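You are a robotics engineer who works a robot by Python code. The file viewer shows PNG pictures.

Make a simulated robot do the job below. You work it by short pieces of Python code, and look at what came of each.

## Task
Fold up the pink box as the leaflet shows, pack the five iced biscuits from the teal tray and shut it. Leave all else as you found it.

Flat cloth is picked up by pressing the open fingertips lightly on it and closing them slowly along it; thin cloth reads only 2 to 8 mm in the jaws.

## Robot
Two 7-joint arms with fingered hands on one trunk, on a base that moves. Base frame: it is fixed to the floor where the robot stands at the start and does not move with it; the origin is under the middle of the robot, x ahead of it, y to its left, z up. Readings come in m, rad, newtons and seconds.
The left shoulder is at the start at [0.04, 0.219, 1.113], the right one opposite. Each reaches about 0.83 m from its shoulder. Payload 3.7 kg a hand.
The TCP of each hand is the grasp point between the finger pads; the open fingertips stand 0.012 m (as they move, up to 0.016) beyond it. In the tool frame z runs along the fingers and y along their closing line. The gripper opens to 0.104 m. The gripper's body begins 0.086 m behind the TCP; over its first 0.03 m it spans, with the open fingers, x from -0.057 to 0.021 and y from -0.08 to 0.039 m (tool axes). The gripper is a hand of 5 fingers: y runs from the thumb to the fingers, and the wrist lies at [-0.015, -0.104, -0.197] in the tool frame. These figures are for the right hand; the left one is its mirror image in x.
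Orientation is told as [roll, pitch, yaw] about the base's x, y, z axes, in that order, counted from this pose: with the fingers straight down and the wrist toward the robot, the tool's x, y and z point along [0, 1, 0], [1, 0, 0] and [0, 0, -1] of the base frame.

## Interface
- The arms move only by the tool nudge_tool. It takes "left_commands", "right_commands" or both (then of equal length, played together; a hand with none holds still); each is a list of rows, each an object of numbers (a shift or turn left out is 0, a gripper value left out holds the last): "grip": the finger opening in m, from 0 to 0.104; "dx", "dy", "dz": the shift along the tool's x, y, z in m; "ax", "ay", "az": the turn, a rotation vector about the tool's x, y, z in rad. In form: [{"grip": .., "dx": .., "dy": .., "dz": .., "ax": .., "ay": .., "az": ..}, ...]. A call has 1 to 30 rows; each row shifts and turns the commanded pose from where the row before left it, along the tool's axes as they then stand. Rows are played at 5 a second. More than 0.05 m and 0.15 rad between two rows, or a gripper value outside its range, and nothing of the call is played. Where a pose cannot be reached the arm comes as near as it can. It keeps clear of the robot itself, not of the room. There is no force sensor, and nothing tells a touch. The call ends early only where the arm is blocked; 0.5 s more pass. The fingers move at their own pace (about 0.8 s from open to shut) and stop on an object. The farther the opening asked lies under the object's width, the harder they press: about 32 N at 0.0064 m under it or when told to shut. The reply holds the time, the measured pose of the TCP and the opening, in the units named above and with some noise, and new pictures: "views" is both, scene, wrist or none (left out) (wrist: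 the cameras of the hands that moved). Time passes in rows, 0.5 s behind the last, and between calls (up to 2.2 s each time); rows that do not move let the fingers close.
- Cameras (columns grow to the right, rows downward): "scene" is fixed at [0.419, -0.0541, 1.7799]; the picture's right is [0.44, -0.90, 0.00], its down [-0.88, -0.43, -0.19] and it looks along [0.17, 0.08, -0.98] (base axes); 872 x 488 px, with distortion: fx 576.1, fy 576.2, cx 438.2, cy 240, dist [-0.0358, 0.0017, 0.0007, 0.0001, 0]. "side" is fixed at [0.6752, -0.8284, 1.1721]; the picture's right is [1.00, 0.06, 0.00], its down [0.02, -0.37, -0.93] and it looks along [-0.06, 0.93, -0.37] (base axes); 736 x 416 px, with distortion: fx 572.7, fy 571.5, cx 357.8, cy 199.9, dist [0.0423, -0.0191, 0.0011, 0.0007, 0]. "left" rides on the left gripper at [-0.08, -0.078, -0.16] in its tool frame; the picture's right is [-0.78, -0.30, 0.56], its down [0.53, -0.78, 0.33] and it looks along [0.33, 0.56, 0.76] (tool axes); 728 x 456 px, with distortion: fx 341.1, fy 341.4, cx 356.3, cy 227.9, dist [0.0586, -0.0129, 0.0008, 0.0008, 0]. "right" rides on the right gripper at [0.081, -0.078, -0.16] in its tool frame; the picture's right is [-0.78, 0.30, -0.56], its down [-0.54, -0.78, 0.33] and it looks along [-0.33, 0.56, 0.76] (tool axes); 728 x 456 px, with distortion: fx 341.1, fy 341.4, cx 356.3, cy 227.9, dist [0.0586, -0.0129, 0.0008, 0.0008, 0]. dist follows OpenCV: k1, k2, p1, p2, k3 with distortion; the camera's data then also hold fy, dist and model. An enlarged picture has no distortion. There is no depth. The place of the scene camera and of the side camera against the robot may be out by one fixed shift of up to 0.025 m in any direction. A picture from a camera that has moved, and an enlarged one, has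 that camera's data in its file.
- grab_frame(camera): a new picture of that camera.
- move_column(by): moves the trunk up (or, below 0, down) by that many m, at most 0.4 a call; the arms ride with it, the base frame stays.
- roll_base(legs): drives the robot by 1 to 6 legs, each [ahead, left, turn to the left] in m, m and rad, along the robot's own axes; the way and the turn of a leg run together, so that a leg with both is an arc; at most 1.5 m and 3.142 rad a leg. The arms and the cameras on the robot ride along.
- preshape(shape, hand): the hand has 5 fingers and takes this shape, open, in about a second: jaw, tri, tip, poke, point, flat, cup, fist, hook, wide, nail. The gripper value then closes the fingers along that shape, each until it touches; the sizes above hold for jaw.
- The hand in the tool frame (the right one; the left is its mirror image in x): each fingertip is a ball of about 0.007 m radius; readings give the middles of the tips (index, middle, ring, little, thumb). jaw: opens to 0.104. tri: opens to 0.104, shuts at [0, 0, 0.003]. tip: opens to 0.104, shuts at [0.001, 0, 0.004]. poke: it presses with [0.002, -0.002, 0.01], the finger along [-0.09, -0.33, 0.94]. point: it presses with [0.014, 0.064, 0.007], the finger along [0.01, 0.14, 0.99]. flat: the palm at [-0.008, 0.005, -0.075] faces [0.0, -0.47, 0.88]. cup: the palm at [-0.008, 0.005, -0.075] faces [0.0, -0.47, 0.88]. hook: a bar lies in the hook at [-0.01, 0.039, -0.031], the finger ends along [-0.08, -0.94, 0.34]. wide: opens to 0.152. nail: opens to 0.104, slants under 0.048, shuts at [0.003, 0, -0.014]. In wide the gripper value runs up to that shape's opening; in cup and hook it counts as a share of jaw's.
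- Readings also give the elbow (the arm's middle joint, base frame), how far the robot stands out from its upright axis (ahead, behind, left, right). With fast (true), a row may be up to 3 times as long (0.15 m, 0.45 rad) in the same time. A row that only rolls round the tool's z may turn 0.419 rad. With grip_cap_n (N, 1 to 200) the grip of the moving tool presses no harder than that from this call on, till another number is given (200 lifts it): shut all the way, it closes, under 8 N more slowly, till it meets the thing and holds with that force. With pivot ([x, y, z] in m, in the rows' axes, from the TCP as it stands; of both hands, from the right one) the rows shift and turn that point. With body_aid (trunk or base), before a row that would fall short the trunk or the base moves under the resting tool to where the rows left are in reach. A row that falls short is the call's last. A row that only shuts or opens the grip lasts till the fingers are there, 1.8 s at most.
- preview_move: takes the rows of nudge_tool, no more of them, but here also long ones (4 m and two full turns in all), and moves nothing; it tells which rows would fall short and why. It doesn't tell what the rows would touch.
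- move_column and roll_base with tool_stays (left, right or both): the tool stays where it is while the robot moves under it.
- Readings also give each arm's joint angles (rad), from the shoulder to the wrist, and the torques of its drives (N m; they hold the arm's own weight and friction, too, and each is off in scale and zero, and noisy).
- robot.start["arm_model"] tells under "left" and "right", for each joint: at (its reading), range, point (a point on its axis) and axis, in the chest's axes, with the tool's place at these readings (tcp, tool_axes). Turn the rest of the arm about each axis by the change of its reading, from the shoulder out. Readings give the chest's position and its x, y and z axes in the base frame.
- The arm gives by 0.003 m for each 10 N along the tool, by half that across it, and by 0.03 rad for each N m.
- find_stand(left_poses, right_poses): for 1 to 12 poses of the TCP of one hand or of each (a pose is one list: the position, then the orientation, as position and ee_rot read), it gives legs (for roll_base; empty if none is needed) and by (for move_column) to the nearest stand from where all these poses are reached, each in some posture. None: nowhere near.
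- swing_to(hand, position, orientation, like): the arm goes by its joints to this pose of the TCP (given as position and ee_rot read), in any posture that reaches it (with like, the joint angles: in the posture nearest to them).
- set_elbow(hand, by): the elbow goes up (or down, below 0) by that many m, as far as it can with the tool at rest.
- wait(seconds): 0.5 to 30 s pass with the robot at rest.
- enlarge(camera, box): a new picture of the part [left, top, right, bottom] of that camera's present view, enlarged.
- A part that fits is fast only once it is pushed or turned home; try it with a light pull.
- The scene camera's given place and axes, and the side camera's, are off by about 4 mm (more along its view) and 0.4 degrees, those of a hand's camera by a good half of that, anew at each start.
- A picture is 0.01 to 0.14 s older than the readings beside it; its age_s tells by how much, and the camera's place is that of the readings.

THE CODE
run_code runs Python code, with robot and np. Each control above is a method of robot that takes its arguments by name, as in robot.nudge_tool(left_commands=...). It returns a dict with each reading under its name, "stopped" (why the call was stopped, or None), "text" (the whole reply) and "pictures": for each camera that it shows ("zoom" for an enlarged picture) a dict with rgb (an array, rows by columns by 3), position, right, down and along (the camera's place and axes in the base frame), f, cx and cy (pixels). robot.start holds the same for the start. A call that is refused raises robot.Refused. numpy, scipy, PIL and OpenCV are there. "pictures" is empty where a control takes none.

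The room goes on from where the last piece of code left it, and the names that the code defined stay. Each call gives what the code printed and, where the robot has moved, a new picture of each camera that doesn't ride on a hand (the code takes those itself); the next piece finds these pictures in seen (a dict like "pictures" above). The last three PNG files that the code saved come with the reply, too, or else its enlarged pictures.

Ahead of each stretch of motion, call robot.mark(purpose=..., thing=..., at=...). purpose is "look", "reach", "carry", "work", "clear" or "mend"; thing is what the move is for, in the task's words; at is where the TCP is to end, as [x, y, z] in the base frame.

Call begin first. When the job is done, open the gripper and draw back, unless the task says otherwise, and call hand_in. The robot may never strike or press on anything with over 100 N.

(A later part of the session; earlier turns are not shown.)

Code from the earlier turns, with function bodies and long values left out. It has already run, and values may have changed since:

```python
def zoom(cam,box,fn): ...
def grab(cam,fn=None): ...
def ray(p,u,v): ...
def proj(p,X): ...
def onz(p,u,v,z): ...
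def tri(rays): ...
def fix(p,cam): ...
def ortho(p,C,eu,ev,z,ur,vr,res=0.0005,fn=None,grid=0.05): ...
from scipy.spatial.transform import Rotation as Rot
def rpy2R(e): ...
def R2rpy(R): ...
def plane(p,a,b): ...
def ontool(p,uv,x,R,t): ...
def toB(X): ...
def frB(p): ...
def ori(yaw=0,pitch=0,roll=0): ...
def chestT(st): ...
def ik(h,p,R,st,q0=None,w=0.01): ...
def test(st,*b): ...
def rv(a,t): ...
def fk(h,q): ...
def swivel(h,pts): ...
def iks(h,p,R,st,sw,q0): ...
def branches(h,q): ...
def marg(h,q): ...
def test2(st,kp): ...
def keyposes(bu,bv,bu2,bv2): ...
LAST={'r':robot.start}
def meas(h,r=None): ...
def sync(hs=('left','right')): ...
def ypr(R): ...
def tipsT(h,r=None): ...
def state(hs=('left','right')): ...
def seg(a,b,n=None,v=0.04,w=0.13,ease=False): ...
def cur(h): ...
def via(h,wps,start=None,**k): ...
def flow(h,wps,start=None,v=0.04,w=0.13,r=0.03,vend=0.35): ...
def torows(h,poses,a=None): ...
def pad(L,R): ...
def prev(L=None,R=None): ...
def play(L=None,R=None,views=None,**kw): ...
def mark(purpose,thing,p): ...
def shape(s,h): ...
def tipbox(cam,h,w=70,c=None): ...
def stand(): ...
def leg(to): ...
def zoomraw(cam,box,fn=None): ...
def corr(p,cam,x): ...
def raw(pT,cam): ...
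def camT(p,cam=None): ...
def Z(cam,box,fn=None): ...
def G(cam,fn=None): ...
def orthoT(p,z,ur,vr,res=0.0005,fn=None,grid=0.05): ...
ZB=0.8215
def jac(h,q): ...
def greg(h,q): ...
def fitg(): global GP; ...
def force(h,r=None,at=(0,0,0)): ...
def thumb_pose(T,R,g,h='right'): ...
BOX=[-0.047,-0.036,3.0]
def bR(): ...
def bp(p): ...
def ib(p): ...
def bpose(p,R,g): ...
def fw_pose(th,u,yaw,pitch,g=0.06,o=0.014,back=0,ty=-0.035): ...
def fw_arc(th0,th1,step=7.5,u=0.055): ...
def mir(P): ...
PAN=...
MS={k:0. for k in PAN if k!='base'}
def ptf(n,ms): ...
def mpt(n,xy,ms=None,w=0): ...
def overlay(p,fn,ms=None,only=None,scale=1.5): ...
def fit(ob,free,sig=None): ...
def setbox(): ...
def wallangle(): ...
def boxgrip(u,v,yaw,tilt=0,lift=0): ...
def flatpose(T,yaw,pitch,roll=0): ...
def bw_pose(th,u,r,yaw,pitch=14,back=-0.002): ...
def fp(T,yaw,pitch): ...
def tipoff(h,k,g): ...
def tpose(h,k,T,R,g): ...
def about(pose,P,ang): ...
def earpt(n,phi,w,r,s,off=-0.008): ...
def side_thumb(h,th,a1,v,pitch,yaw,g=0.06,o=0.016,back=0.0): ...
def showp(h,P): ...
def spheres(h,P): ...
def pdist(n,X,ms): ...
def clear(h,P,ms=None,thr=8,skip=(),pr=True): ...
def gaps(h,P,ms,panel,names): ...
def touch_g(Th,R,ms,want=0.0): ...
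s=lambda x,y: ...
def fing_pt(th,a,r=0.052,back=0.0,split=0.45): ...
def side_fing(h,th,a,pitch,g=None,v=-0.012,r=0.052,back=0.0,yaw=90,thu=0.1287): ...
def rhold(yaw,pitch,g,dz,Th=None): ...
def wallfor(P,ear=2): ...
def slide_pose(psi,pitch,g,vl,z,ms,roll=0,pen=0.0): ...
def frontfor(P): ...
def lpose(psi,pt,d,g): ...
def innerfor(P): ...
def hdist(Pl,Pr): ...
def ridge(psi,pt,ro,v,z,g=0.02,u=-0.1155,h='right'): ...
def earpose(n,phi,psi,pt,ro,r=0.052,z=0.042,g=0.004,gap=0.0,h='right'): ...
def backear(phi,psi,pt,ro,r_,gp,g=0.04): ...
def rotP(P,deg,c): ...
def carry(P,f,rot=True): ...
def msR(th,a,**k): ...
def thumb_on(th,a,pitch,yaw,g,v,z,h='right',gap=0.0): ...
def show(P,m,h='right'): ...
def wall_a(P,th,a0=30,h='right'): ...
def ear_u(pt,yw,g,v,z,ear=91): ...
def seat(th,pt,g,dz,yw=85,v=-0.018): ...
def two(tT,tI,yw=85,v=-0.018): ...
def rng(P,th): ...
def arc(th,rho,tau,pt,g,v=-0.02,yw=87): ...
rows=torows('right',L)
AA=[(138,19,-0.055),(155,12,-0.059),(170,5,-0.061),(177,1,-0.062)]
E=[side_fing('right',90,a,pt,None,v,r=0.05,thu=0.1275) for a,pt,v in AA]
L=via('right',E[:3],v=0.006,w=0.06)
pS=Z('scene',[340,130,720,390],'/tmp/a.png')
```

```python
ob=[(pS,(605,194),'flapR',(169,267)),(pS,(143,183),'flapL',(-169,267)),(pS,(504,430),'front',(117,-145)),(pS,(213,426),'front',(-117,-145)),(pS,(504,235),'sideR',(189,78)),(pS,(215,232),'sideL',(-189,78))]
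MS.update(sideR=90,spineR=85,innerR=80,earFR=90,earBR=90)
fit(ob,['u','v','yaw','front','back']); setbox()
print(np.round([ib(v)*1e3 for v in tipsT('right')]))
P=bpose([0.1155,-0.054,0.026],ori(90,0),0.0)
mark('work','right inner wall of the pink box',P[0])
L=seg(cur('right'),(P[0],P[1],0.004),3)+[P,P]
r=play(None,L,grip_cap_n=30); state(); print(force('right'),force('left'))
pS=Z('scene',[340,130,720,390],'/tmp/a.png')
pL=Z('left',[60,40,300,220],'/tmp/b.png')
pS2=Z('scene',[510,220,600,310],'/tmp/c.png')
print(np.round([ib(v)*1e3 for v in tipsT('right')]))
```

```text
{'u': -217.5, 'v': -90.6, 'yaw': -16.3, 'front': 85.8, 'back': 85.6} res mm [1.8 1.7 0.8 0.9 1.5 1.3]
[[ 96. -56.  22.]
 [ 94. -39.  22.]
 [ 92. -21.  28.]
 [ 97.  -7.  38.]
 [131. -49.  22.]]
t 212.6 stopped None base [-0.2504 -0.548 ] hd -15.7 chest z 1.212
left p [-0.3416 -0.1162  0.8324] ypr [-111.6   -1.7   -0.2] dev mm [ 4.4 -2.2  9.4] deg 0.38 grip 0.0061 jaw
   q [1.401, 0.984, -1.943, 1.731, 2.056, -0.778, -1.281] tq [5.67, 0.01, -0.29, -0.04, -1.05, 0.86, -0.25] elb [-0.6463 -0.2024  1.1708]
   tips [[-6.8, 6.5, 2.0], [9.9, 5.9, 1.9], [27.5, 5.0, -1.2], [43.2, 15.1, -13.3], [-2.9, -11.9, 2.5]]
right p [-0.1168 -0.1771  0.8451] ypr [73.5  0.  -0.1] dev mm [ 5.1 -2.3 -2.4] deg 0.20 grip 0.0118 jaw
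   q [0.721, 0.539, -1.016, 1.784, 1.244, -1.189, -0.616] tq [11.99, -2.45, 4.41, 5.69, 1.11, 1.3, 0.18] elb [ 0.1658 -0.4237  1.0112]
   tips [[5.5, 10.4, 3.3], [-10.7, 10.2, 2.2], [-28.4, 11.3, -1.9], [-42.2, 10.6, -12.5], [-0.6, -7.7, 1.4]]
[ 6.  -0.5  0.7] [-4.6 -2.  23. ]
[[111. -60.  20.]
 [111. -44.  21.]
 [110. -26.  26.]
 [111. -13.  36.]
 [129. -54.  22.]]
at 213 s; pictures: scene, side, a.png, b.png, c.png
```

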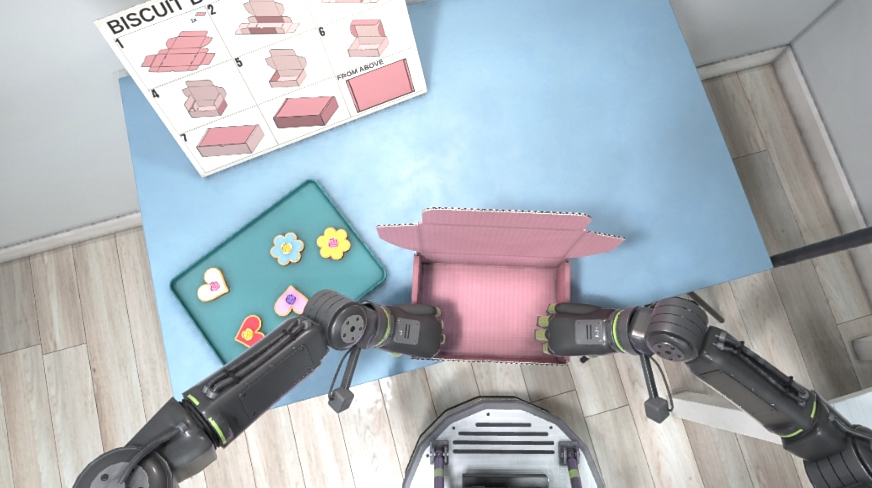

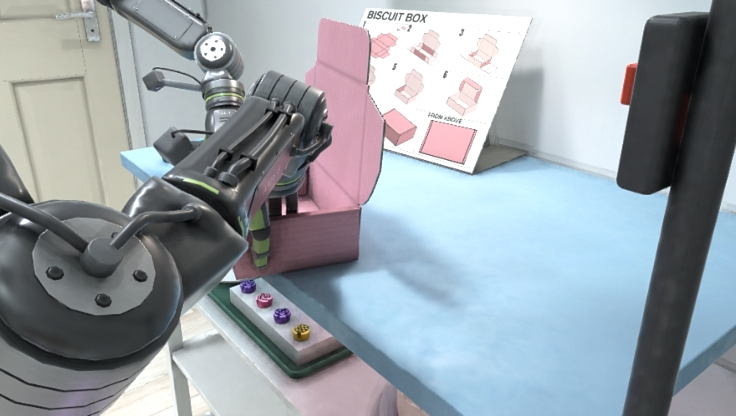

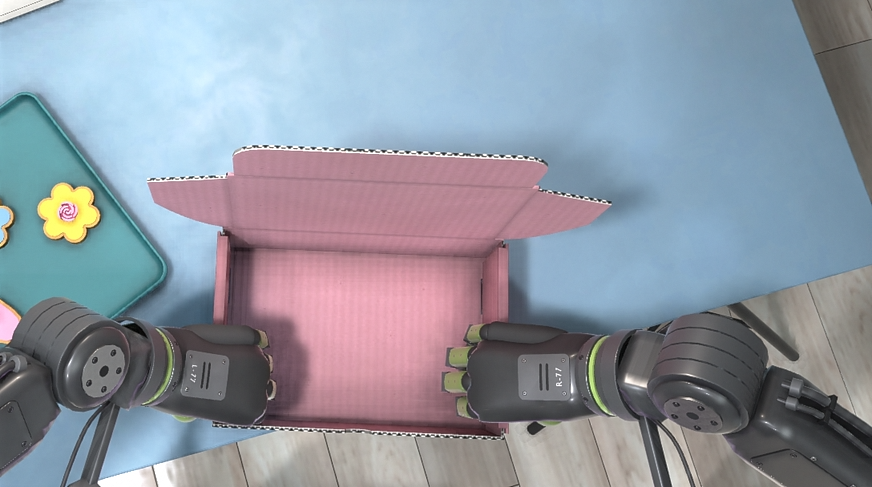

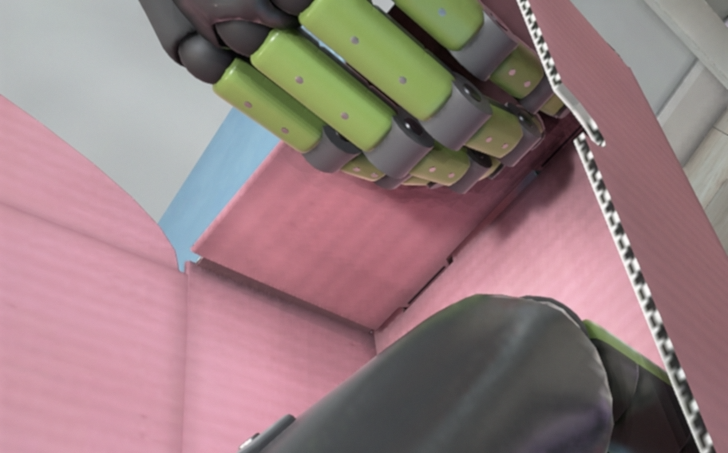

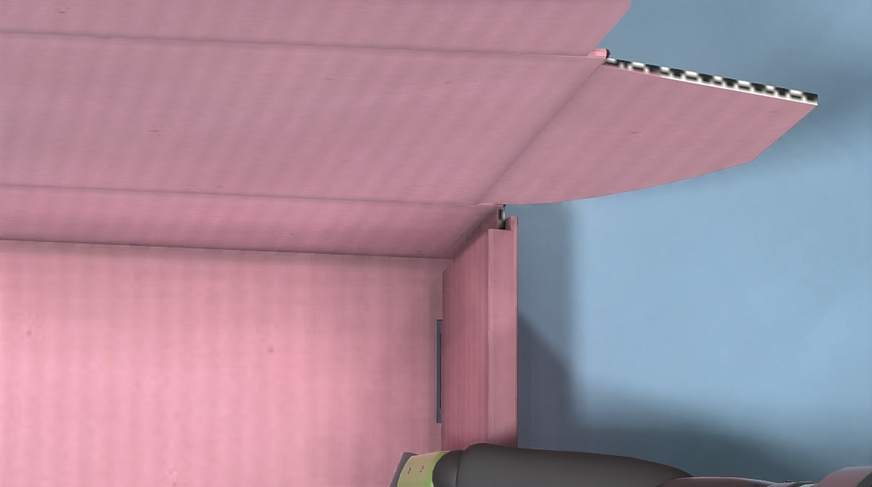

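```python
ob=[(pS,(611,205),'flapR',(169,267)),(pS,(148,181),'flapL',(-169,267)),(pS,(503,437),'front',(117,-145)),(pS,(213,425),'front',(-117,-145)),(pS,(508,244),'sideR',(189,78)),(pS,(218,232),'sideL',(-189,78))]
MS.update(sideR=90,spineR=80,innerR=100)
fit(ob,['u','v','yaw','front','back']); setbox()
print(LAST['r']['text'][:1500])
```

```text
{'u': -217.4, 'v': -94.5, 'yaw': -17.9, 'front': 86.9, 'back': 85.5} res mm [1.7 1.7 0.9 0.9 1.1 1.8]
time_s: 212.6
left_position: [0.4018, -0.0164, 0.8324]
left_ee_rot: [-0.003, 0.029, -1.23]
left_grip_width: 0.0061
left_shape: jaw
left_fingertips: [[-0.0068, 0.0065, 0.002], [0.0099, 0.0059, 0.0019], [0.0275, 0.005, -0.0012], [0.0432, 0.0151, -0.0133], [-0.0029, -0.0119, 0.0025]]
left_joint angles: [1.401, 0.984, -1.943, 1.731, 2.056, -0.778, -1.281]
left_joint torques: [5.67, 0.01, -0.29, -0.04, -1.05, 0.86, -0.25]
left_elbow: [0.1364, 0.1564, 1.1708]
right_position: [0.5038, -0.2258, 0.8451]
right_ee_rot: [-0.001, 0.0, 2.001]
right_grip_width: 0.0118
right_shape: jaw
right_fingertips: [[0.0055, 0.0104, 0.0033], [-0.0107, 0.0102, 0.0022], [-0.0284, 0.0113, -0.0019], [-0.0422, 0.0106, -0.0125], [-0.0006, -0.0077, 0.0014]]
right_joint angles: [0.721, 0.539, -1.016, 1.784, 1.244, -1.189, -0.616]
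right_joint torques: [11.99, -2.45, 4.41, 5.69, 1.11, 1.3, 0.18]
right_elbow: [0.504, -0.6008, 1.0112]
right joints allow a turn about the tool's z of: [2.269, -2.793]
trunk travel left (down, up): [-0.449, 0.022]
robot x, y, heading: [0.1366, -0.3691, 0.444]
stands out: [0.471, 0.308, 0.546, 0.443]
chest position: [0.1343, -0.3687, 1.212]
chest axes: [[0.9031, 0.4295, -0.0001], [-0.4295, 0.9031, 0.0006], [0.0004, -0.0005, 1.0]]
at 213 s; pictures: none, as the robot has not moved
```

```python
def Rx(d): return Rot.from_euler('x',d,degrees=True).as_matrix()
def Rz(d): return Rot.from_euler('z',d,degrees=True).as_matrix()
def kpb(c,yaw):
    B=lambda p:np.array([c[0],c[1],ZB])+Rz(yaw)@np.array(p)
    return [('L fork','left',B([-0.11,0.075,0.17]),Rz(yaw)@ori(-123,0)),('R fork','right',B([0.11,0.075,0.17]),Rz(yaw)@ori(123,0)),
    ('L pinch','left',B([-0.11,0.035,0.17]),Rz(yaw)@ori(-90,0)),('L down','left',B([-0.11,-0.03,0.115]),Rz(yaw)@Rx(42)@ori(-90,0)),('R down','right',B([0.11,-0.03,0.115]),Rz(yaw)@Rx(42)@ori(90,0))]
for st in [(-0.2,-0.50,0,1.212),(-0.2,-0.45,0,1.212)]:
    print(st); test2(st,kpb((-0.195,-0.052),0))
print('now'); test2(stand(),kpb((-0.195,-0.04),-8))
print(LAST['r']['left_joint angles'],swivel('left',fk('left',LAST['r']['left_joint angles'])[2]))
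```

```text
(-0.2, -0.5, 0, 1.212)
L fork   | e0.00 m -0.1/-0.1 q567 [ 1.  -2.1 -1.6] elb [-0.43 -0.17  1.08] | e0.00 m 0.1/0.1 q567 [ 1.4 -1.9 -1.5] elb [-0.48 -0.17  1.1 ] | e0.00 m 0.3/0.3 q567 [ 1.8 -1.7 -1.5] elb [-0.52 -0.17  1.15]
R fork   | e0.00 m -0.2/-0.2 q567 [ 1.  -2.2 -1.6] elb [ 0.04 -0.18  1.08] | e0.00 m 0.0/0.0 q567 [ 1.4 -2.  -1.5] elb [ 0.09 -0.17  1.1 ] | e0.00 m 0.3/0.3 q567 [ 1.8 -1.7 -1.5] elb [ 0.12 -0.17  1.15]
L pinch  | e0.00 m 0.0/0.0 q567 [ 1.  -2.  -0.9] elb [-0.47 -0.22  1.01] | e0.00 m 0.3/0.3 q567 [ 1.4 -1.7 -0.8] elb [-0.54 -0.22  1.05] | e0.00 m 0.6/0.6 q567 [ 1.7 -1.4 -0.8] elb [-0.6  -0.22  1.12]
L down   | e0.00 m 0.2/0.2 q567 [ 0.7 -1.5 -1.3] elb [-0.49 -0.41  0.91] | e0.00 m 0.2/0.2 q567 [ 0.8 -1.2 -1. ] elb [-0.59 -0.39  0.95] | e0.00 m 0.2/0.2 q567 [ 0.7 -0.9 -0.6] elb [-0.66 -0.35  1.04]
R down   | e0.00 m 0.2/0.2 q567 [ 0.7 -1.5 -1.3] elb [ 0.09 -0.42  0.91] | e0.00 m 0.2/0.2 q567 [ 0.8 -1.2 -1. ] elb [ 0.19 -0.4   0.95] | e0.00 m 0.2/0.2 q567 [ 0.8 -0.9 -0.7] elb [ 0.26 -0.36  1.04]
(-0.2, -0.45, 0, 1.212)
L fork   | e0.00 m -0.2/-0.2 q567 [ 1.1 -2.2 -1.4] elb [-0.45 -0.15  1.04] | e0.00 m 0.1/0.1 q567 [ 1.5 -2.  -1.3] elb [-0.51 -0.14  1.07] | e0.00 m 0.3/0.3 q567 [ 1.8 -1.7 -1.3] elb [-0.56 -0.14  1.13]
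R fork   | e0.00 m -0.2/-0.2 q567 [ 1.1 -2.2 -1.4] elb [ 0.05 -0.15  1.03] | e0.00 m 0.0/0.0 q567 [ 1.5 -2.  -1.3] elb [ 0.12 -0.15  1.07] | e0.00 m 0.3/0.3 q567 [ 1.8 -1.7 -1.3] elb [ 0.16 -0.14  1.13]
L pinch  | e0.00 m -0.0/-0.0 q567 [ 1.1 -2.1 -0.8] elb [-0.47 -0.2   0.98] | e0.00 m 0.3/0.3 q567 [ 1.4 -1.7 -0.7] elb [-0.56 -0.2   1.03] | e0.00 m 0.6/0.5 q567 [ 1.6 -1.4 -0.6] elb [-0.62 -0.19  1.1 ]
L down   | e0.00 m 0.0/0.0 q567 [ 0.7 -1.5 -1.3] elb [-0.49 -0.41  0.9 ] | e0.00 m 0.0/0.0 q567 [ 0.7 -1.2 -1. ] elb [-0.6  -0.38  0.95] | e0.00 m 0.0/0.0 q567 [ 0.6 -0.9 -0.6] elb [-0.67 -0.33  1.03]
R down   | e0.00 m 0.0/0.0 q567 [ 0.7 -1.5 -1.3] elb [ 0.09 -0.42  0.9 ] | e0.00 m 0.0/0.0 q567 [ 0.7 -1.2 -1. ] elb [ 0.2  -0.39  0.95] | e0.00 m 0.0/0.0 q567 [ 0.7 -0.9 -0.6] elb [ 0.27 -0.34  1.04]
now
L fork   | e0.00 m -0.1/-0.1 q567 [ 0.9 -2.1 -1.8] elb [-0.43 -0.15  1.12] | e0.00 m 0.1/0.1 q567 [ 1.4 -2.  -1.7] elb [-0.46 -0.14  1.14] | e0.00 m 0.2/0.2 q567 [ 1.8 -1.8 -1.7] elb [-0.48 -0.14  1.17]
R fork   | e0.02 m 0.1/0.1 q567 [ 1.9 -1.7 -2. ] elb [-0.01 -0.25  1.2 ] | e0.02 m 0.1/0.1 q567 [ 1.9 -1.7 -2. ] elb [-0.01 -0.25  1.2 ] | e0.02 m 0.1/0.1 q567 [ 1.9 -1.7 -2. ] elb [-0.01 -0.25  1.2 ]
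L pinch  | e0.00 m 0.0/0.0 q567 [ 1. -2. -1.] elb [-0.47 -0.19  1.03] | e0.00 m 0.3/0.3 q567 [ 1.4 -1.7 -0.9] elb [-0.54 -0.19  1.06] | e0.00 m 0.6/0.6 q567 [ 1.7 -1.4 -0.9] elb [-0.59 -0.18  1.12]
L down   | e0.00 m 0.3/0.3 q567 [ 0.8 -1.5 -1.4] elb [-0.51 -0.37  0.91] | e0.00 m 0.3/0.3 q567 [ 0.9 -1.2 -1.1] elb [-0.61 -0.35  0.96] | e0.00 m 0.3/0.3 q567 [ 0.9 -0.9 -0.8] elb [-0.68 -0.31  1.04]
R down   | e0.00 m 0.5/0.4 q567 [ 0.7 -1.4 -1.4] elb [ 0.04 -0.46  0.93] | e0.00 m 0.5/0.5 q567 [ 0.9 -1.1 -1.1] elb [ 0.13 -0.45  0.97] | e0.00 m 0.5/0.5 q567 [ 0.9 -0.8 -0.8] elb [ 0.2  -0.43  1.05]
[1.401, 0.984, -1.943, 1.731, 2.056, -0.778, -1.281] 1.8656169118241825
at 213 s; pictures: none, as the robot has not moved
```

```python
c0=np.array([BOX[0],BOX[1],0]); dT=np.array([-0.195,-0.052,0])-c0; dy=-BOX[2]
A={h:cur(h) for h in ('left','right')}
adj={'left':np.array([0.0015,-0.001,0.0105]),'right':np.array([0.002,-0.001,0.001])}
n=9; LL={'left':[],'right':[]}
for i in range(1,n+1):
    s=i/n; s=s*s*(3-2*s)
    for h in LL:
        P=(A[h][0]+adj[h]*min(1,i/2),A[h][1],A[h][2]); P=rotP(P,dy*s,c0); LL[h].append((P[0]+dT*s,P[1],P[2]))
rr=prev(LL['left'],LL['right'])
if 'every row' in rr['text']:
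    mark('carry','pink box',LL['right'][-1][0])
    r=play(LL['left'],LL['right']); state(); print(force('right'),force('left'))
    pS=Z('scene',[340,100,720,360],'/tmp/a.png')
    pD=Z('side',[160,60,460,300],'/tmp/b.png')
```

```text
every row is in reach
left fingertips at the last pose, as now bent (base frame): [[0.425, -0.048, 0.832], [0.439, -0.038, 0.832], [0.452, -0.027, 0.835], [0.471, -0.026, 0.847], [0.417, -0.032, 0.832]]
right fingertips at the last pose, as now bent (base frame): [[0.578, -0.203, 0.843], [0.59, -0.192, 0.844], [0.601, -0.179, 0.848], [0.612, -0.17, 0.858], [0.594, -0.212, 0.845]]
t 214.9 stopped None base [-0.2505 -0.5479] hd -15.6 chest z 1.2106
left p [-0.3065 -0.1138  0.8351] ypr [-93.6  -2.2  -0.1] dev mm [ 3.1 -3.2  1.6] deg 0.22 grip 0.005 jaw
   q [1.501, 0.941, -2.077, 1.847, 1.806, -0.515, -0.721] tq [11.61, -0.79, 5.43, 2.23, 0.53, 0.92, 0.01] elb [-0.6354 -0.1937  1.1869]
   tips [[-6.7, 6.9, 3.0], [9.9, 7.2, 1.2], [26.9, 5.8, -1.1], [43.2, 15.1, -13.3], [-2.9, -11.9, 2.5]]
right p [-0.0736 -0.101   0.8457] ypr [91.8  0.1  0.2] dev mm [ 3.5 -1.6 -2.8] deg 0.34 grip 0.0092 jaw
   q [0.922, 0.375, -0.997, 1.26, 1.517, -1.396, -1.225] tq [16.09, -1.18, 5.4, 4.99, 1.19, 0.66, 0.21] elb [ 0.1373 -0.3594  1.0406]
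   tips [[4.9, 9.8, 3.0], [-10.8, 9.9, 3.4], [-27.7, 11.0, -0.5], [-43.1, 8.6, -12.0], [0.4, -8.8, 1.0]]
[ 2.7 -0.3 -1.4] [-3.6  0.7  1.8]
at 215 s; pictures: scene, side, a.png, b.png
```

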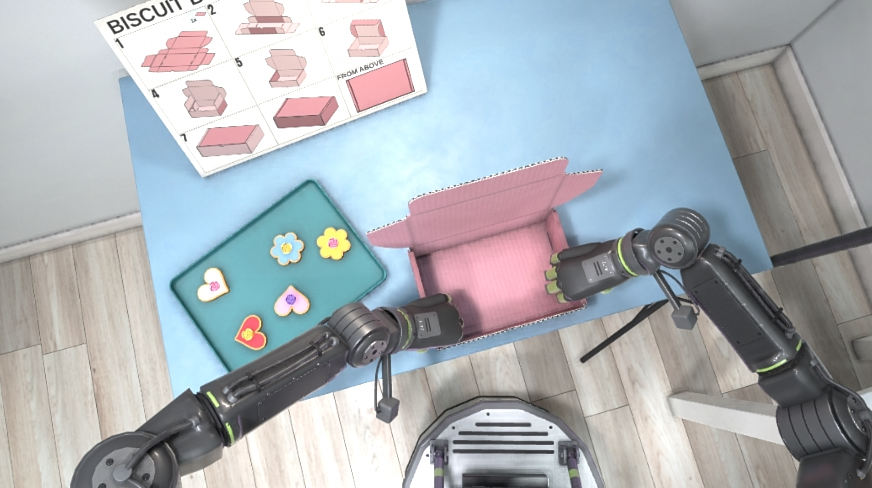

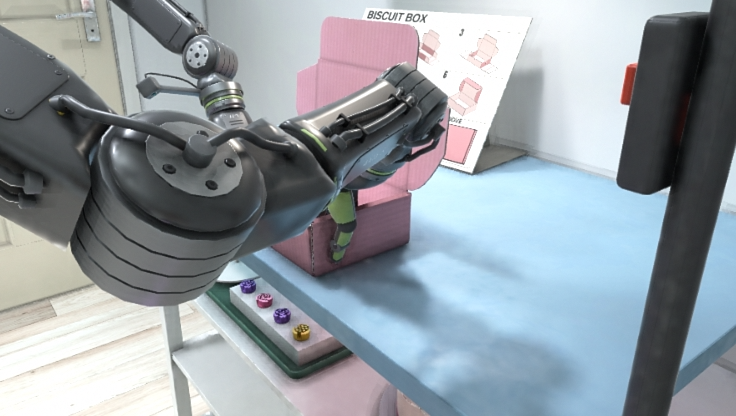

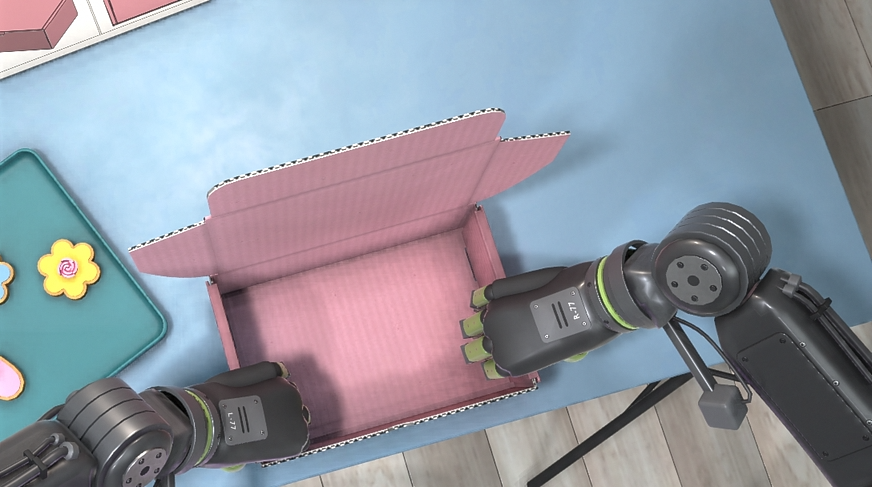

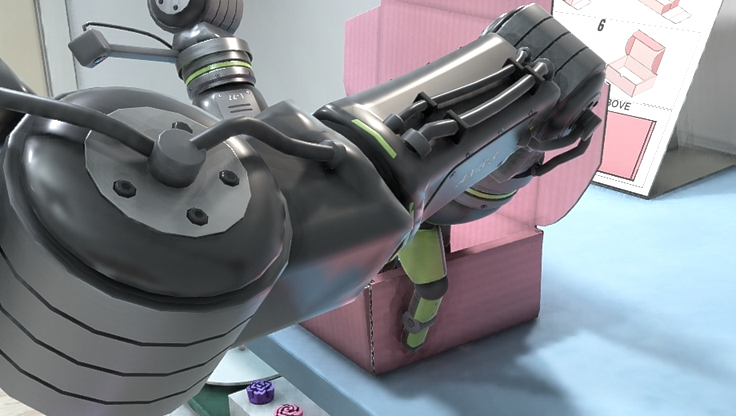

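```python
ob=[(pS,(570,132),'flapR',(169,267)),(pS,(129,251),'flapL',(-169,267)),(pS,(538,384),'front',(117,-145)),(pS,(262,464),'front',(-117,-145)),(pS,(481,206),'sideR',(189,78)),(pS,(208,281),'sideL',(-189,78)),(pD,(374,374),'sideR',(120,-78)),(pD,(540,316),'sideR',(120,78))]
fit(ob,['u','v','yaw','front','back']); setbox()
print(np.round([ib(v)*1e3 for v in tipsT('right')]))
for psi in (-67,-60):
  for v in (0.027,0.035):
    P=ridge(psi,30,0,v,0.082,g=0.017,u=0.1165,h='left'); print(psi,v,hdist(P,cur('right'))); show(P,MS,'left')
```

```text
{'u': -194.8, 'v': -51.8, 'yaw': 0.5, 'front': 87.3, 'back': 85.5} res mm [1.4 1.1 1.7 0.4 0.9 0.6 2.  0.6]
[[111. -56.  21.]
 [111. -40.  21.]
 [109. -23.  25.]
 [111.  -7.  36.]
 [129. -51.  23.]]
-67 0.027 (1, 'thumb1', 'little3')
{'thumb': array([92., 14., 67.]), 'index': array([120.,  19.,  82.]), 'middle': array([113.,  35.,  82.]), 'ring': array([106.,  49.,  86.]), 'little': array([95., 61., 97.])} wristT [-0.259 -0.121  1.018]
    earBR:middleTip 7, sideR:indexTip 4, spineR:middleTip 2, innerR:middleTip 3
-67 0.035 (8, 'thumb2', 'little3')
{'thumb': array([92., 22., 67.]), 'index': array([120.,  27.,  82.]), 'middle': array([113.,  43.,  82.]), 'ring': array([106.,  57.,  86.]), 'little': array([95., 69., 97.])} wristT [-0.259 -0.113  1.018]
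    lid:little1 5, earBR:middleTip 7, sideR:indexTip 4, spineR:middleTip 2, innerR:middleTip 3
-60 0.027 (-4, 'thumb1', 'little3')
{'thumb': array([94., 11., 67.]), 'index': array([121.,  20.,  82.]), 'middle': array([112.,  34.,  82.]), 'ring': array([103.,  48.,  86.]), 'little': array([91., 59., 97.])} wristT [-0.246 -0.143  1.018]
    earBR:middleTip 7, sideR:indexTip 4, spineR:middleTip 2, innerR:middleTip 3
-60 0.035 (2, 'thumb2', 'little3')
{'thumb': array([94., 19., 67.]), 'index': array([121.,  28.,  82.]), 'middle': array([112.,  42.,  82.]), 'ring': array([103.,  56.,  86.]), 'little': array([91., 67., 97.])} wristT [-0.246 -0.135  1.018]
    lid:little1 8, earBR:middleTip 7, sideR:indexTip 4, spineR:middleTip 2, innerR:middleTip 3
at 215 s; pictures: none, as the robot has not moved
```

```python
res=[]
for psi in (-67,-75,-82,-90):
  for pt in (15,22,30,40):
    for v in (0.025,0.03,0.035,0.04):
      for g in (0.017,0.03):
        P=ridge(psi,pt,0,v,0.079,g=g,u=0.1165,h='left'); nm,X,r=spheres('left',P)
        dl=min((pdist(n,X,MS)-r*1e3).min() for n in ('lid','back','flapR')); k=[i for i,n in enumerate(nm) if n.startswith('thumb')]
        dt=(pdist('innerR',X[k],MS)-r[k]*1e3).min(); hd=hdist(P,cur('right'))
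        res.append((min(dl,hd[0],dt+3),psi,pt,v,g,round(dl),hd,round(dt)))
for x in sorted(res,reverse=True)[:12]: print(x[1:])
```

```text
(-75, 30, 0.03, 0.017, 8, (8, 'index3', 'palm'), 14)
(-75, 30, 0.03, 0.03, 8, (7, 'index3', 'palm'), 25)
(-75, 22, 0.03, 0.03, 7, (9, 'index3', 'palm'), 28)
(-75, 22, 0.03, 0.017, 7, (9, 'thumb1', 'little3'), 16)
(-82, 40, 0.03, 0.017, 6, (7, 'index2', 'palm'), 12)
(-67, 40, 0.035, 0.03, 6, (7, 'index3', 'palm'), 19)
(-67, 40, 0.035, 0.017, 6, (8, 'thumb2', 'little3'), 10)
(-82, 30, 0.03, 0.03, 6, (8, 'index3', 'palm'), 26)
(-75, 40, 0.03, 0.017, 8, (6, 'index3', 'palm'), 11)
(-82, 40, 0.03, 0.03, 6, (6, 'index2', 'palm'), 22)
(-82, 15, 0.025, 0.017, 10, (6, 'index3', 'palm'), 18)
(-82, 30, 0.03, 0.017, 6, (9, 'index2', 'palm'), 15)
at 215 s; pictures: none, as the robot has not moved
```

```python
def pathclear(h,L,ms=None,other=None,skip=(),start=0):
    ms=ms or MS; out=[]
    for i,P in enumerate(L):
        if i<start: continue
        nm,X,r=spheres(h,P); best=(1e9,'','')
        for n in PAN:
            if n in skip: continue
            d=pdist(n,X,ms)-r*1e3; j=d.argmin()
            if d[j]<best[0]: best=(round(float(d[j])),n,nm[j])
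        o='' if other is None else ' hands %d'%(hdist(P,other[min(i,len(other)-1)]) if h=='left' else hdist(other[min(i,len(other)-1)],P))[0]
        out.append('%d:%s/%s %d%s'%(i,best[1],best[2],best[0],o))
    print(' | '.join(out))
A=cur('left'); RP=lambda z,du=0,dv=0: ridge(-75,28,0,0.030+dv,z,g=0.017,u=0.1165+du,h='left')
A1=(A[0]+np.array([0,0,0.002]),A[1],0.03)
L=[A1,A1]+flow('left',[(A[0]+np.array([0,0.006,0.10]),A[1],0.03),RP(0.118,-0.07,-0.004),RP(0.096)],start=A1,v=0.04,w=0.12,r=0.025)
print(len(L)); pathclear('left',L,other=[cur('right')])
rr=prev(L,None)
```

```text
13
0:base/indexTip -1 hands 141 | 1:base/indexTip -1 hands 141 | 2:front/index2 4 hands 141 | 3:front/indexTip 9 hands 143 | 4:spineL/thumb1 28 hands 140 | 5:spineL/thumb1 30 hands 121 | 6:innerL/thumb1 45 hands 99 | 7:lid/little1 43 hands 76 | 8:lid/little1 30 hands 55 | 9:lid/little1 18 hands 32 | 10:lid/little1 12 hands 10 | 11:lid/little1 10 hands 8 | 12:lid/little1 9 hands 9
every row is in reach
left fingertips at the last pose, as now bent (base frame): [[0.635, -0.158, 0.914], [0.644, -0.144, 0.915], [0.651, -0.128, 0.918], [0.662, -0.116, 0.932], [0.623, -0.145, 0.906]]
at 215 s; pictures: scene, side
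```

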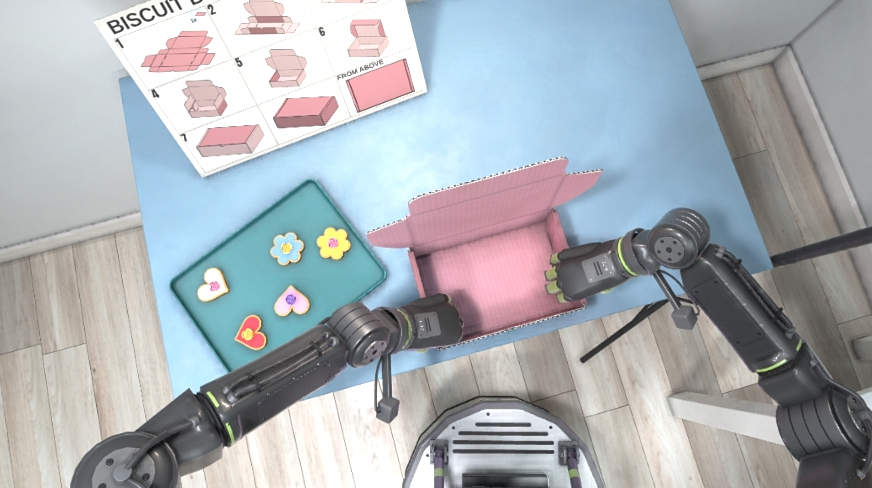

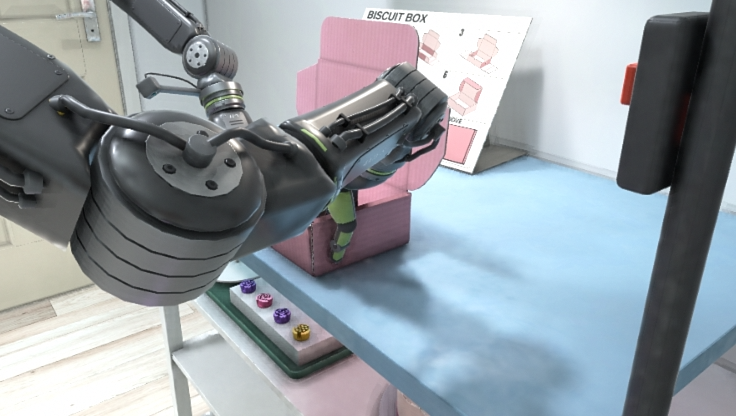

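```python
mark('reach','top of the right inner wall of the pink box',L[-1][0])
r=play(L[:10],[cur('right')],grip_cap_n=16); state(); print(force('right'),force('left'))
pS=Z('scene',[340,100,720,360],'/tmp/a.png')
pD=Z('side',[160,60,460,300],'/tmp/b.png')
pR=G('right','/tmp/c.png')
```

```text
t 218.2 stopped None base [-0.2505 -0.5479] hd -15.6 chest z 1.2092
left p [-0.1656 -0.0397  0.9355] ypr [-75.5  26.4   0.4] dev mm [ 1.8 -4.2  1. ] deg 0.21 grip 0.0157 jaw
   q [1.496, 0.798, -1.943, 1.765, 1.871, -0.063, -0.468] tq [13.95, 1.15, 5.63, 1.34, 0.03, 1.0, -0.02] elb [-0.5956 -0.1661  1.1848]
   tips [[-6.2, 15.6, 4.9], [10.4, 15.9, 4.0], [26.2, 15.8, -0.4], [43.6, 19.2, -12.8], [-0.3, -17.8, 3.7]]
right p [-0.0749 -0.1002  0.8467] ypr [91.5  0.2 -0.1] dev mm [ 2.3 -0.7 -1.8] deg 0.20 grip 0.0087 jaw
   q [0.923, 0.377, -0.995, 1.269, 1.517, -1.395, -1.216] tq [16.1, 0.55, 5.17, 3.99, 0.66, 0.24, 0.03] elb [ 0.1373 -0.3594  1.0406]
   tips [[6.7, 10.8, 4.0], [-11.0, 10.2, 2.7], [-29.0, 10.2, -0.3], [-42.5, 8.9, -11.8], [0.5, -9.0, 1.4]]
[-0.3 -0.1 -0.4] [ 0.5 -0.2  0.2]
at 218 s; pictures: scene, side, a.png, b.png, c.png
```

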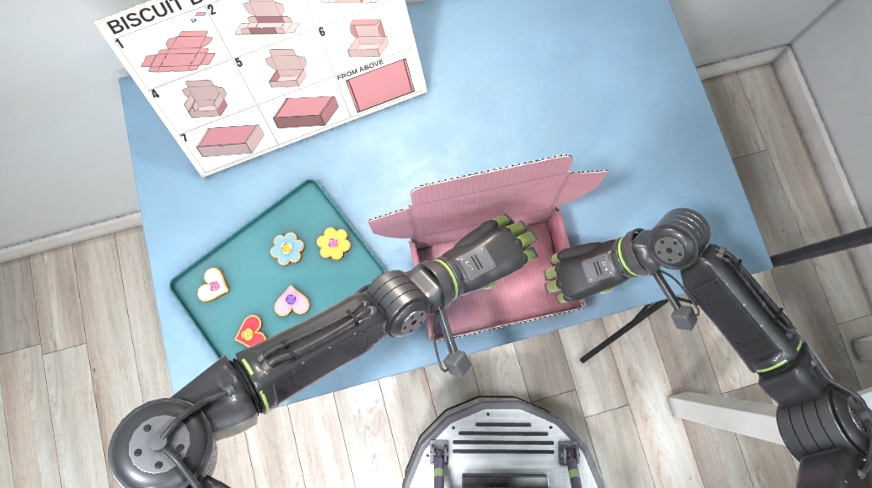

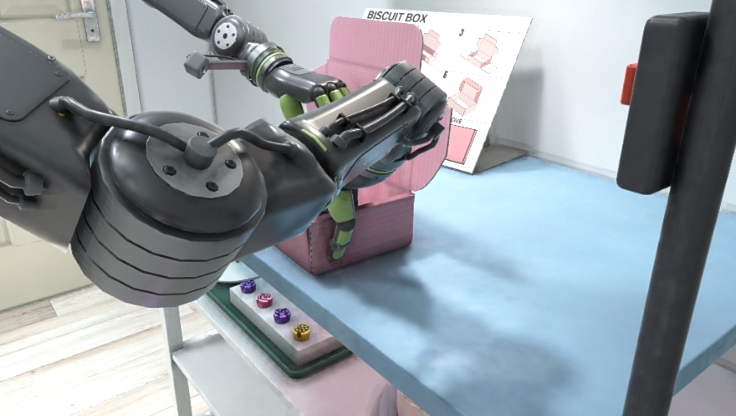

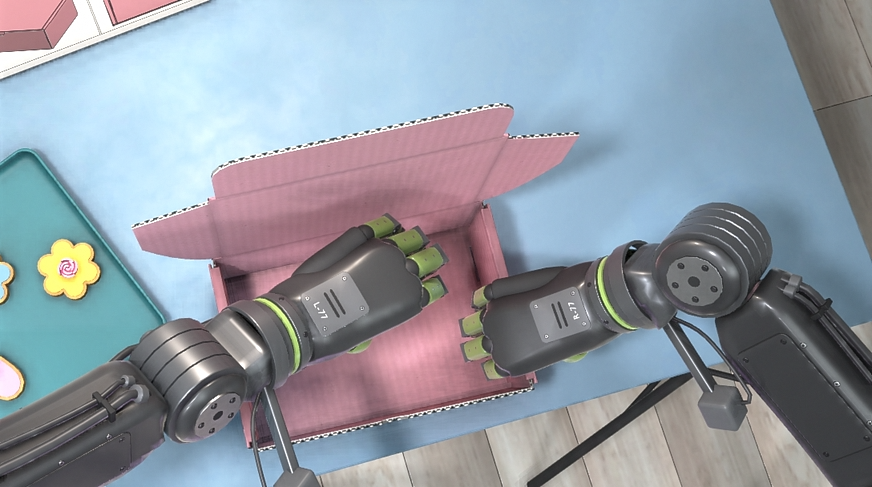

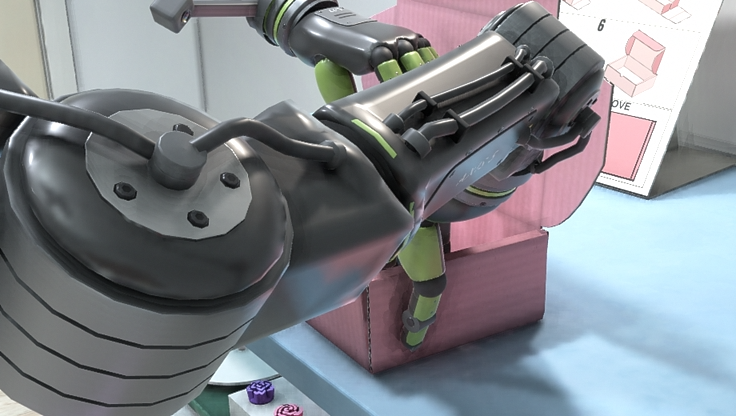

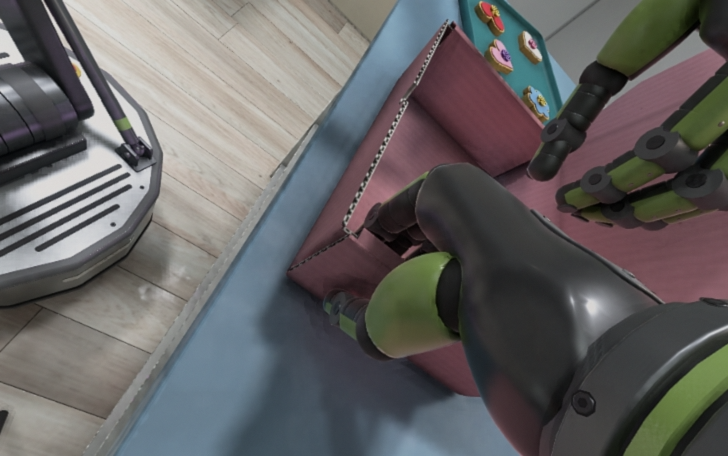

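```python
ob=[(pS,(579,134),'flapR',(169,267)),(pS,(132,228),'flapL',(-169,267)),(pS,(533,383),'front',(117,-145)),(pS,(252,447),'front',(-117,-145)),(pS,(488,204),'sideR',(189,78)),(pS,(210,266),'sideL',(-189,78)),(pD,(372,372),'sideR',(120,-78)),(pD,(545,319),'sideR',(120,78))]
fit(ob,['u','v','yaw','front','back']); setbox()
pL=G('left','/tmp/a.png')
pR2=Z('right',[400,60,560,200],'/tmp/b.png')
pS2=Z('scene',[510,190,600,280],'/tmp/c.png')
for psi,v in ((-75,0.03),(-72,0.03),(-72,0.028),(-75,0.028)):
    P=ridge(psi,28,0,v,0.079,g=0.017,u=0.1165,h='left'); print(psi,v,hdist(P,cur('right'))); clear('left',P,thr=12)
```

```text
{'u': -193.8, 'v': -45.2, 'yaw': -2.6, 'front': 88.9, 'back': 85.5} res mm [1.5 1.3 1.4 1.3 1.2 1.9 2.3 1.1]
-75 0.03 (9, 'index3', 'palm')
    lid:little1 7, earBR:middleTip 4, flapR:little1 9, sideR:indexTip 2, spineR:middleTip -1, innerR:middleTip 0
-72 0.03 (8, 'index3', 'palm')
    lid:little1 8, earBR:middleTip 4, flapR:little1 10, sideR:indexTip 2, spineR:middleTip -1, innerR:middleTip 0
-72 0.028 (6, 'index3', 'palm')
    lid:little1 10, earBR:middleTip 4, sideR:indexTip 2, spineR:middleTip -1, innerR:middleTip 0
-75 0.028 (7, 'index3', 'palm')
    lid:little1 9, earBR:middleTip 4, flapR:little1 11, sideR:indexTip 2, spineR:middleTip -1, innerR:middleTip 0
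at 218 s; pictures: a.png, b.png, c.png
```

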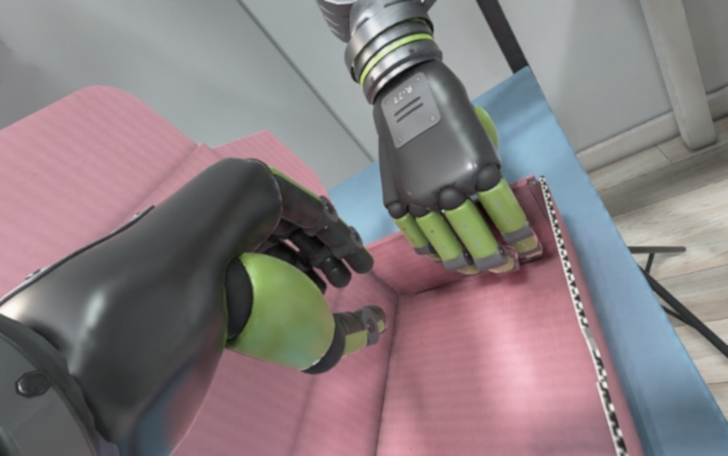

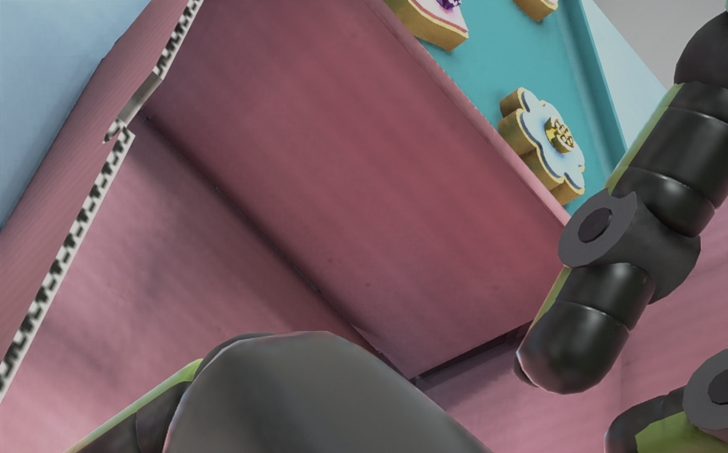

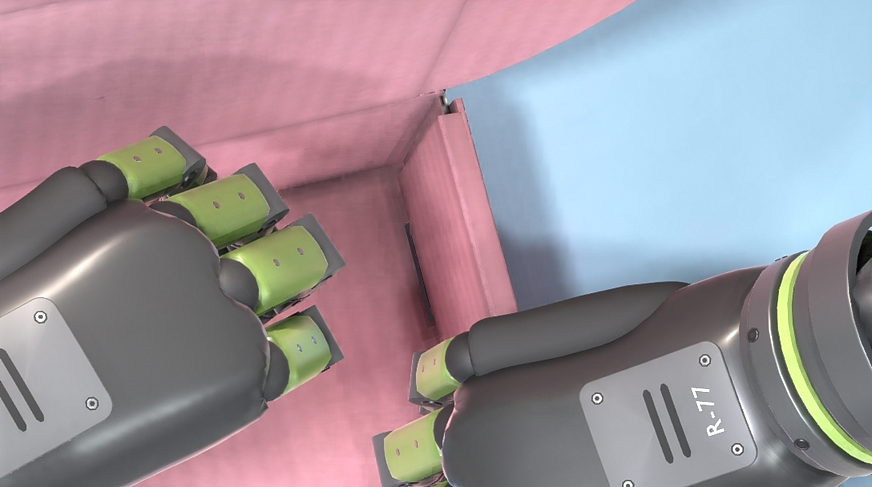

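```python
RP=lambda z,du=0,dv=0: ridge(-74,28,0,0.033+dv,z,g=0.017,u=0.1135+du,h='left')
L=flow('left',[RP(0.104,-0.012),RP(0.086)],v=0.025,r=0.01); pathclear('left',L,other=[cur('right')])
mark('work','top of the right inner wall of the pink box',RP(0.066)[0])
L+=seg(RP(0.086),RP(0.066),3)
r=play(L,None,grip_cap_n=200); state(); print(force('right'),force('left'))
print(np.round([ib(v)*1e3 for v in tipsT('left')]))
pL=G('left','/tmp/a.png')
pL2=Z('left',[300,260,520,430],'/tmp/b.png')
pS2=Z('scene',[510,190,600,280],'/tmp/c.png')
```

```text
0:lid/little1 19 hands 21 | 1:lid/little1 13 hands 10 | 2:lid/little1 8 hands 12 | 3:lid/little1 6 hands 13 | 4:lid/little1 5 hands 13
t 220.3 stopped None base [-0.2505 -0.5479] hd -15.6 chest z 1.2142
left p [-0.0888 -0.0247  0.893 ] ypr [-76.6  29.    0.3] dev mm [ 4.9 -1.1  9.4] deg 1.03 grip 0.0179 jaw
   q [1.206, 0.569, -1.679, 1.484, 1.922, -0.124, -0.679] tq [8.54, 2.31, 0.19, -0.06, -0.28, -0.91, -0.24] elb [-0.5331 -0.164   1.1143]
   tips [[-6.2, 18.9, 3.4], [11.3, 13.8, 2.9], [26.2, 15.8, -0.4], [43.6, 19.2, -12.8], [-0.3, -17.8, 3.7]]
right p [-0.0738 -0.1004  0.8454] ypr [91.5  0.2 -0.1] dev mm [ 3.4 -0.9 -3.1] deg 0.20 grip 0.008 jaw
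   q [0.918, 0.372, -0.997, 1.253, 1.513, -1.388, -1.23] tq [17.08, -1.47, 5.46, 4.78, 1.41, 0.11, 0.08] elb [ 0.1344 -0.3602  1.038 ]
   tips [[6.0, 10.1, 3.6], [-9.7, 9.0, 2.7], [-27.8, 8.9, -0.6], [-42.3, 6.9, -11.6], [0.0, -10.5, 1.5]]
[ 1.6  1.2 -3. ] [-0.3 -1.1 13.9]
[[123.  24.  78.]
 [114.  40.  76.]
 [110.  54.  80.]
 [102.  70.  92.]
 [ 91.  21.  60.]]
at 220 s; pictures: scene, side, a.png, b.png, c.png
```

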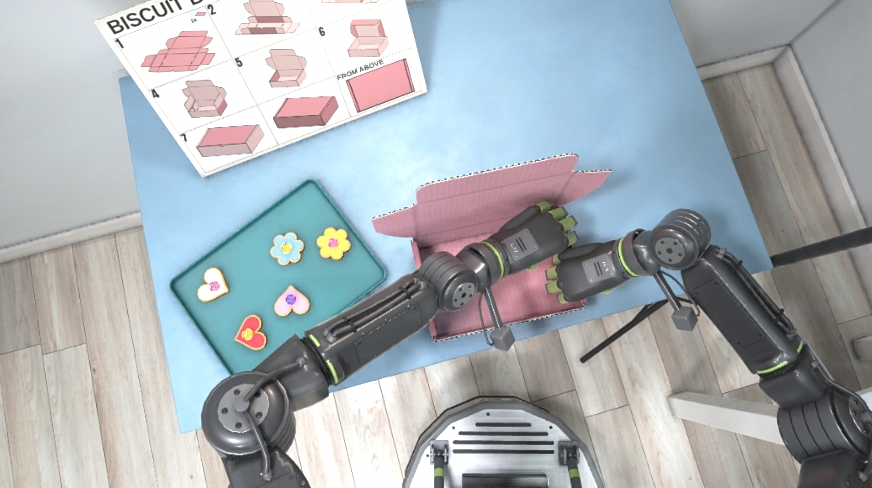

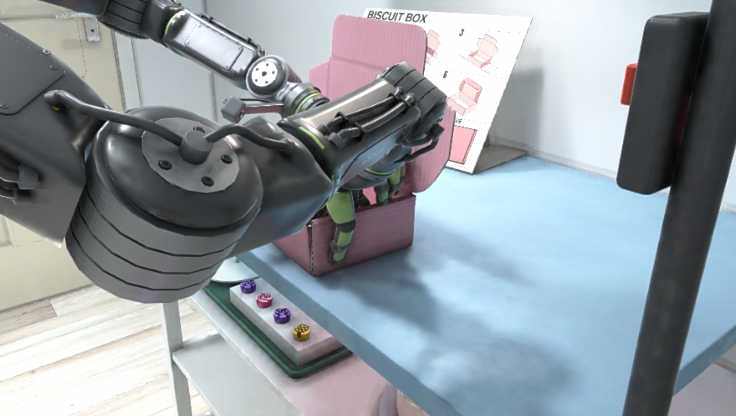

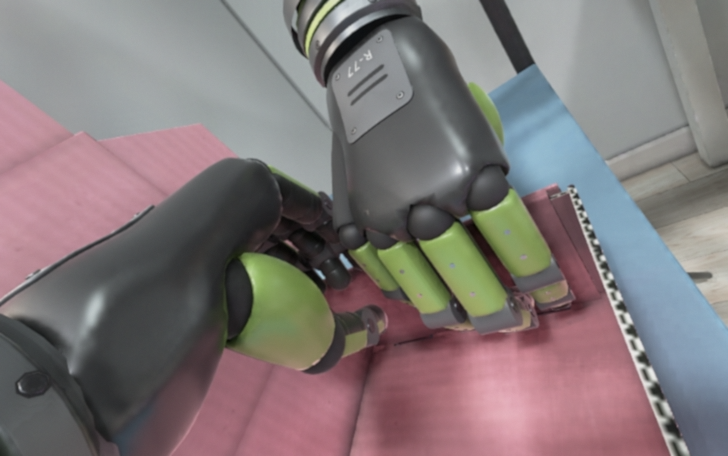

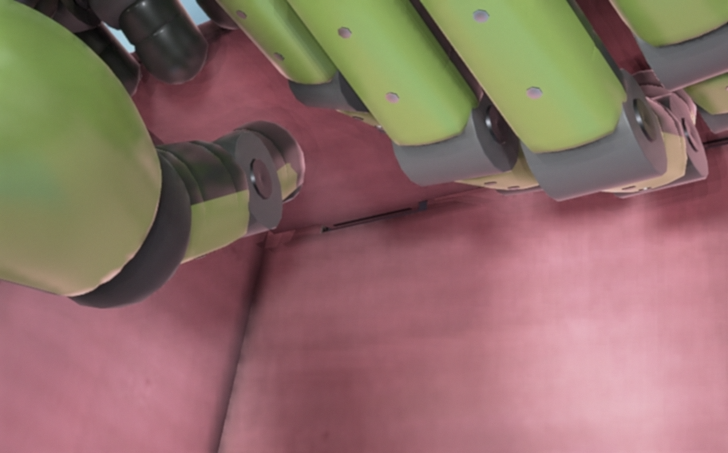

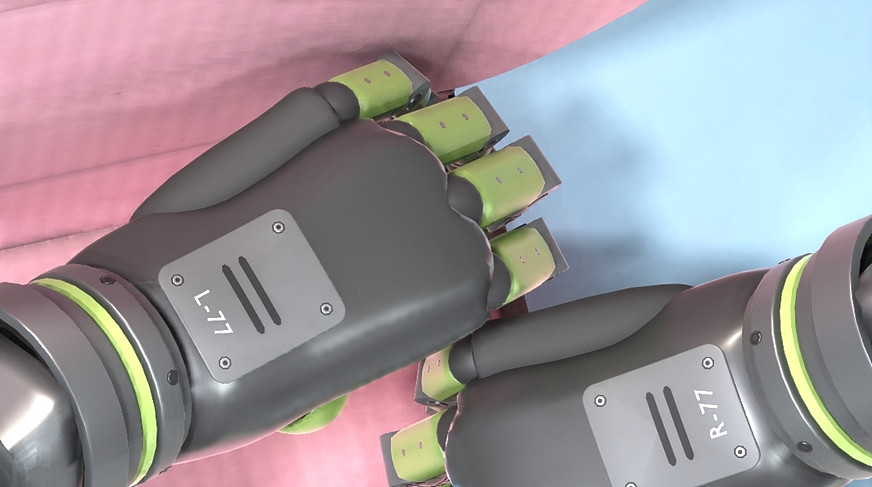

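```python
P=RP(0.052,-0.005,-0.003)
mark('work','top of the right inner wall of the pink box',P[0])
r=play(seg(cur('left'),P,3),None); state(); print(force('right'),force('left'))
print(np.round([ib(v)*1e3 for v in tipsT('left')]))
pL2=Z('left',[300,260,520,430],'/tmp/b.png')
pL3=Z('left',[490,230,650,360],'/tmp/c.png')
pD=Z('side',[280,150,460,290],'/tmp/a.png')
```

```text
t 221.4 stopped None base [-0.2504 -0.5478] hd -15.6 chest z 1.2141
left p [-0.0919 -0.0246  0.8905] ypr [-76.2  30.3   0.4] dev mm [ 7.   1.7 20.9] deg 2.38 grip 0.0171 jaw
   q [1.141, 0.583, -1.604, 1.484, 1.925, -0.138, -0.74] tq [0.94, 3.49, -6.62, -1.94, -0.82, -3.14, -0.48] elb [-0.5373 -0.1666  1.098 ]
   tips [[-7.2, 21.1, 5.8], [10.7, 15.9, 4.0], [26.2, 15.8, -0.4], [43.6, 19.2, -12.8], [-0.3, -17.8, 3.7]]
right p [-0.0742 -0.1004  0.8454] ypr [91.5  0.1 -0.1] dev mm [ 3.  -1.  -3.1] deg 0.15 grip 0.0079 jaw
   q [0.918, 0.37, -0.998, 1.246, 1.513, -1.388, -1.234] tq [17.01, -1.57, 5.59, 5.03, 1.53, -0.02, 0.15] elb [ 0.1314 -0.3605  1.0384]
   tips [[6.0, 10.1, 3.6], [-9.7, 9.0, 2.7], [-26.6, 9.1, -0.8], [-42.3, 6.9, -11.6], [0.0, -10.5, 1.5]]
[ 1.6  2.  -3.9] [-0.6 -0.5 29.2]
[[123.  24.  75.]
 [113.  40.  74.]
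 [106.  54.  78.]
 [ 98.  70.  90.]
 [ 88.  21.  57.]]
at 221 s; pictures: scene, side, b.png, c.png, a.png
```

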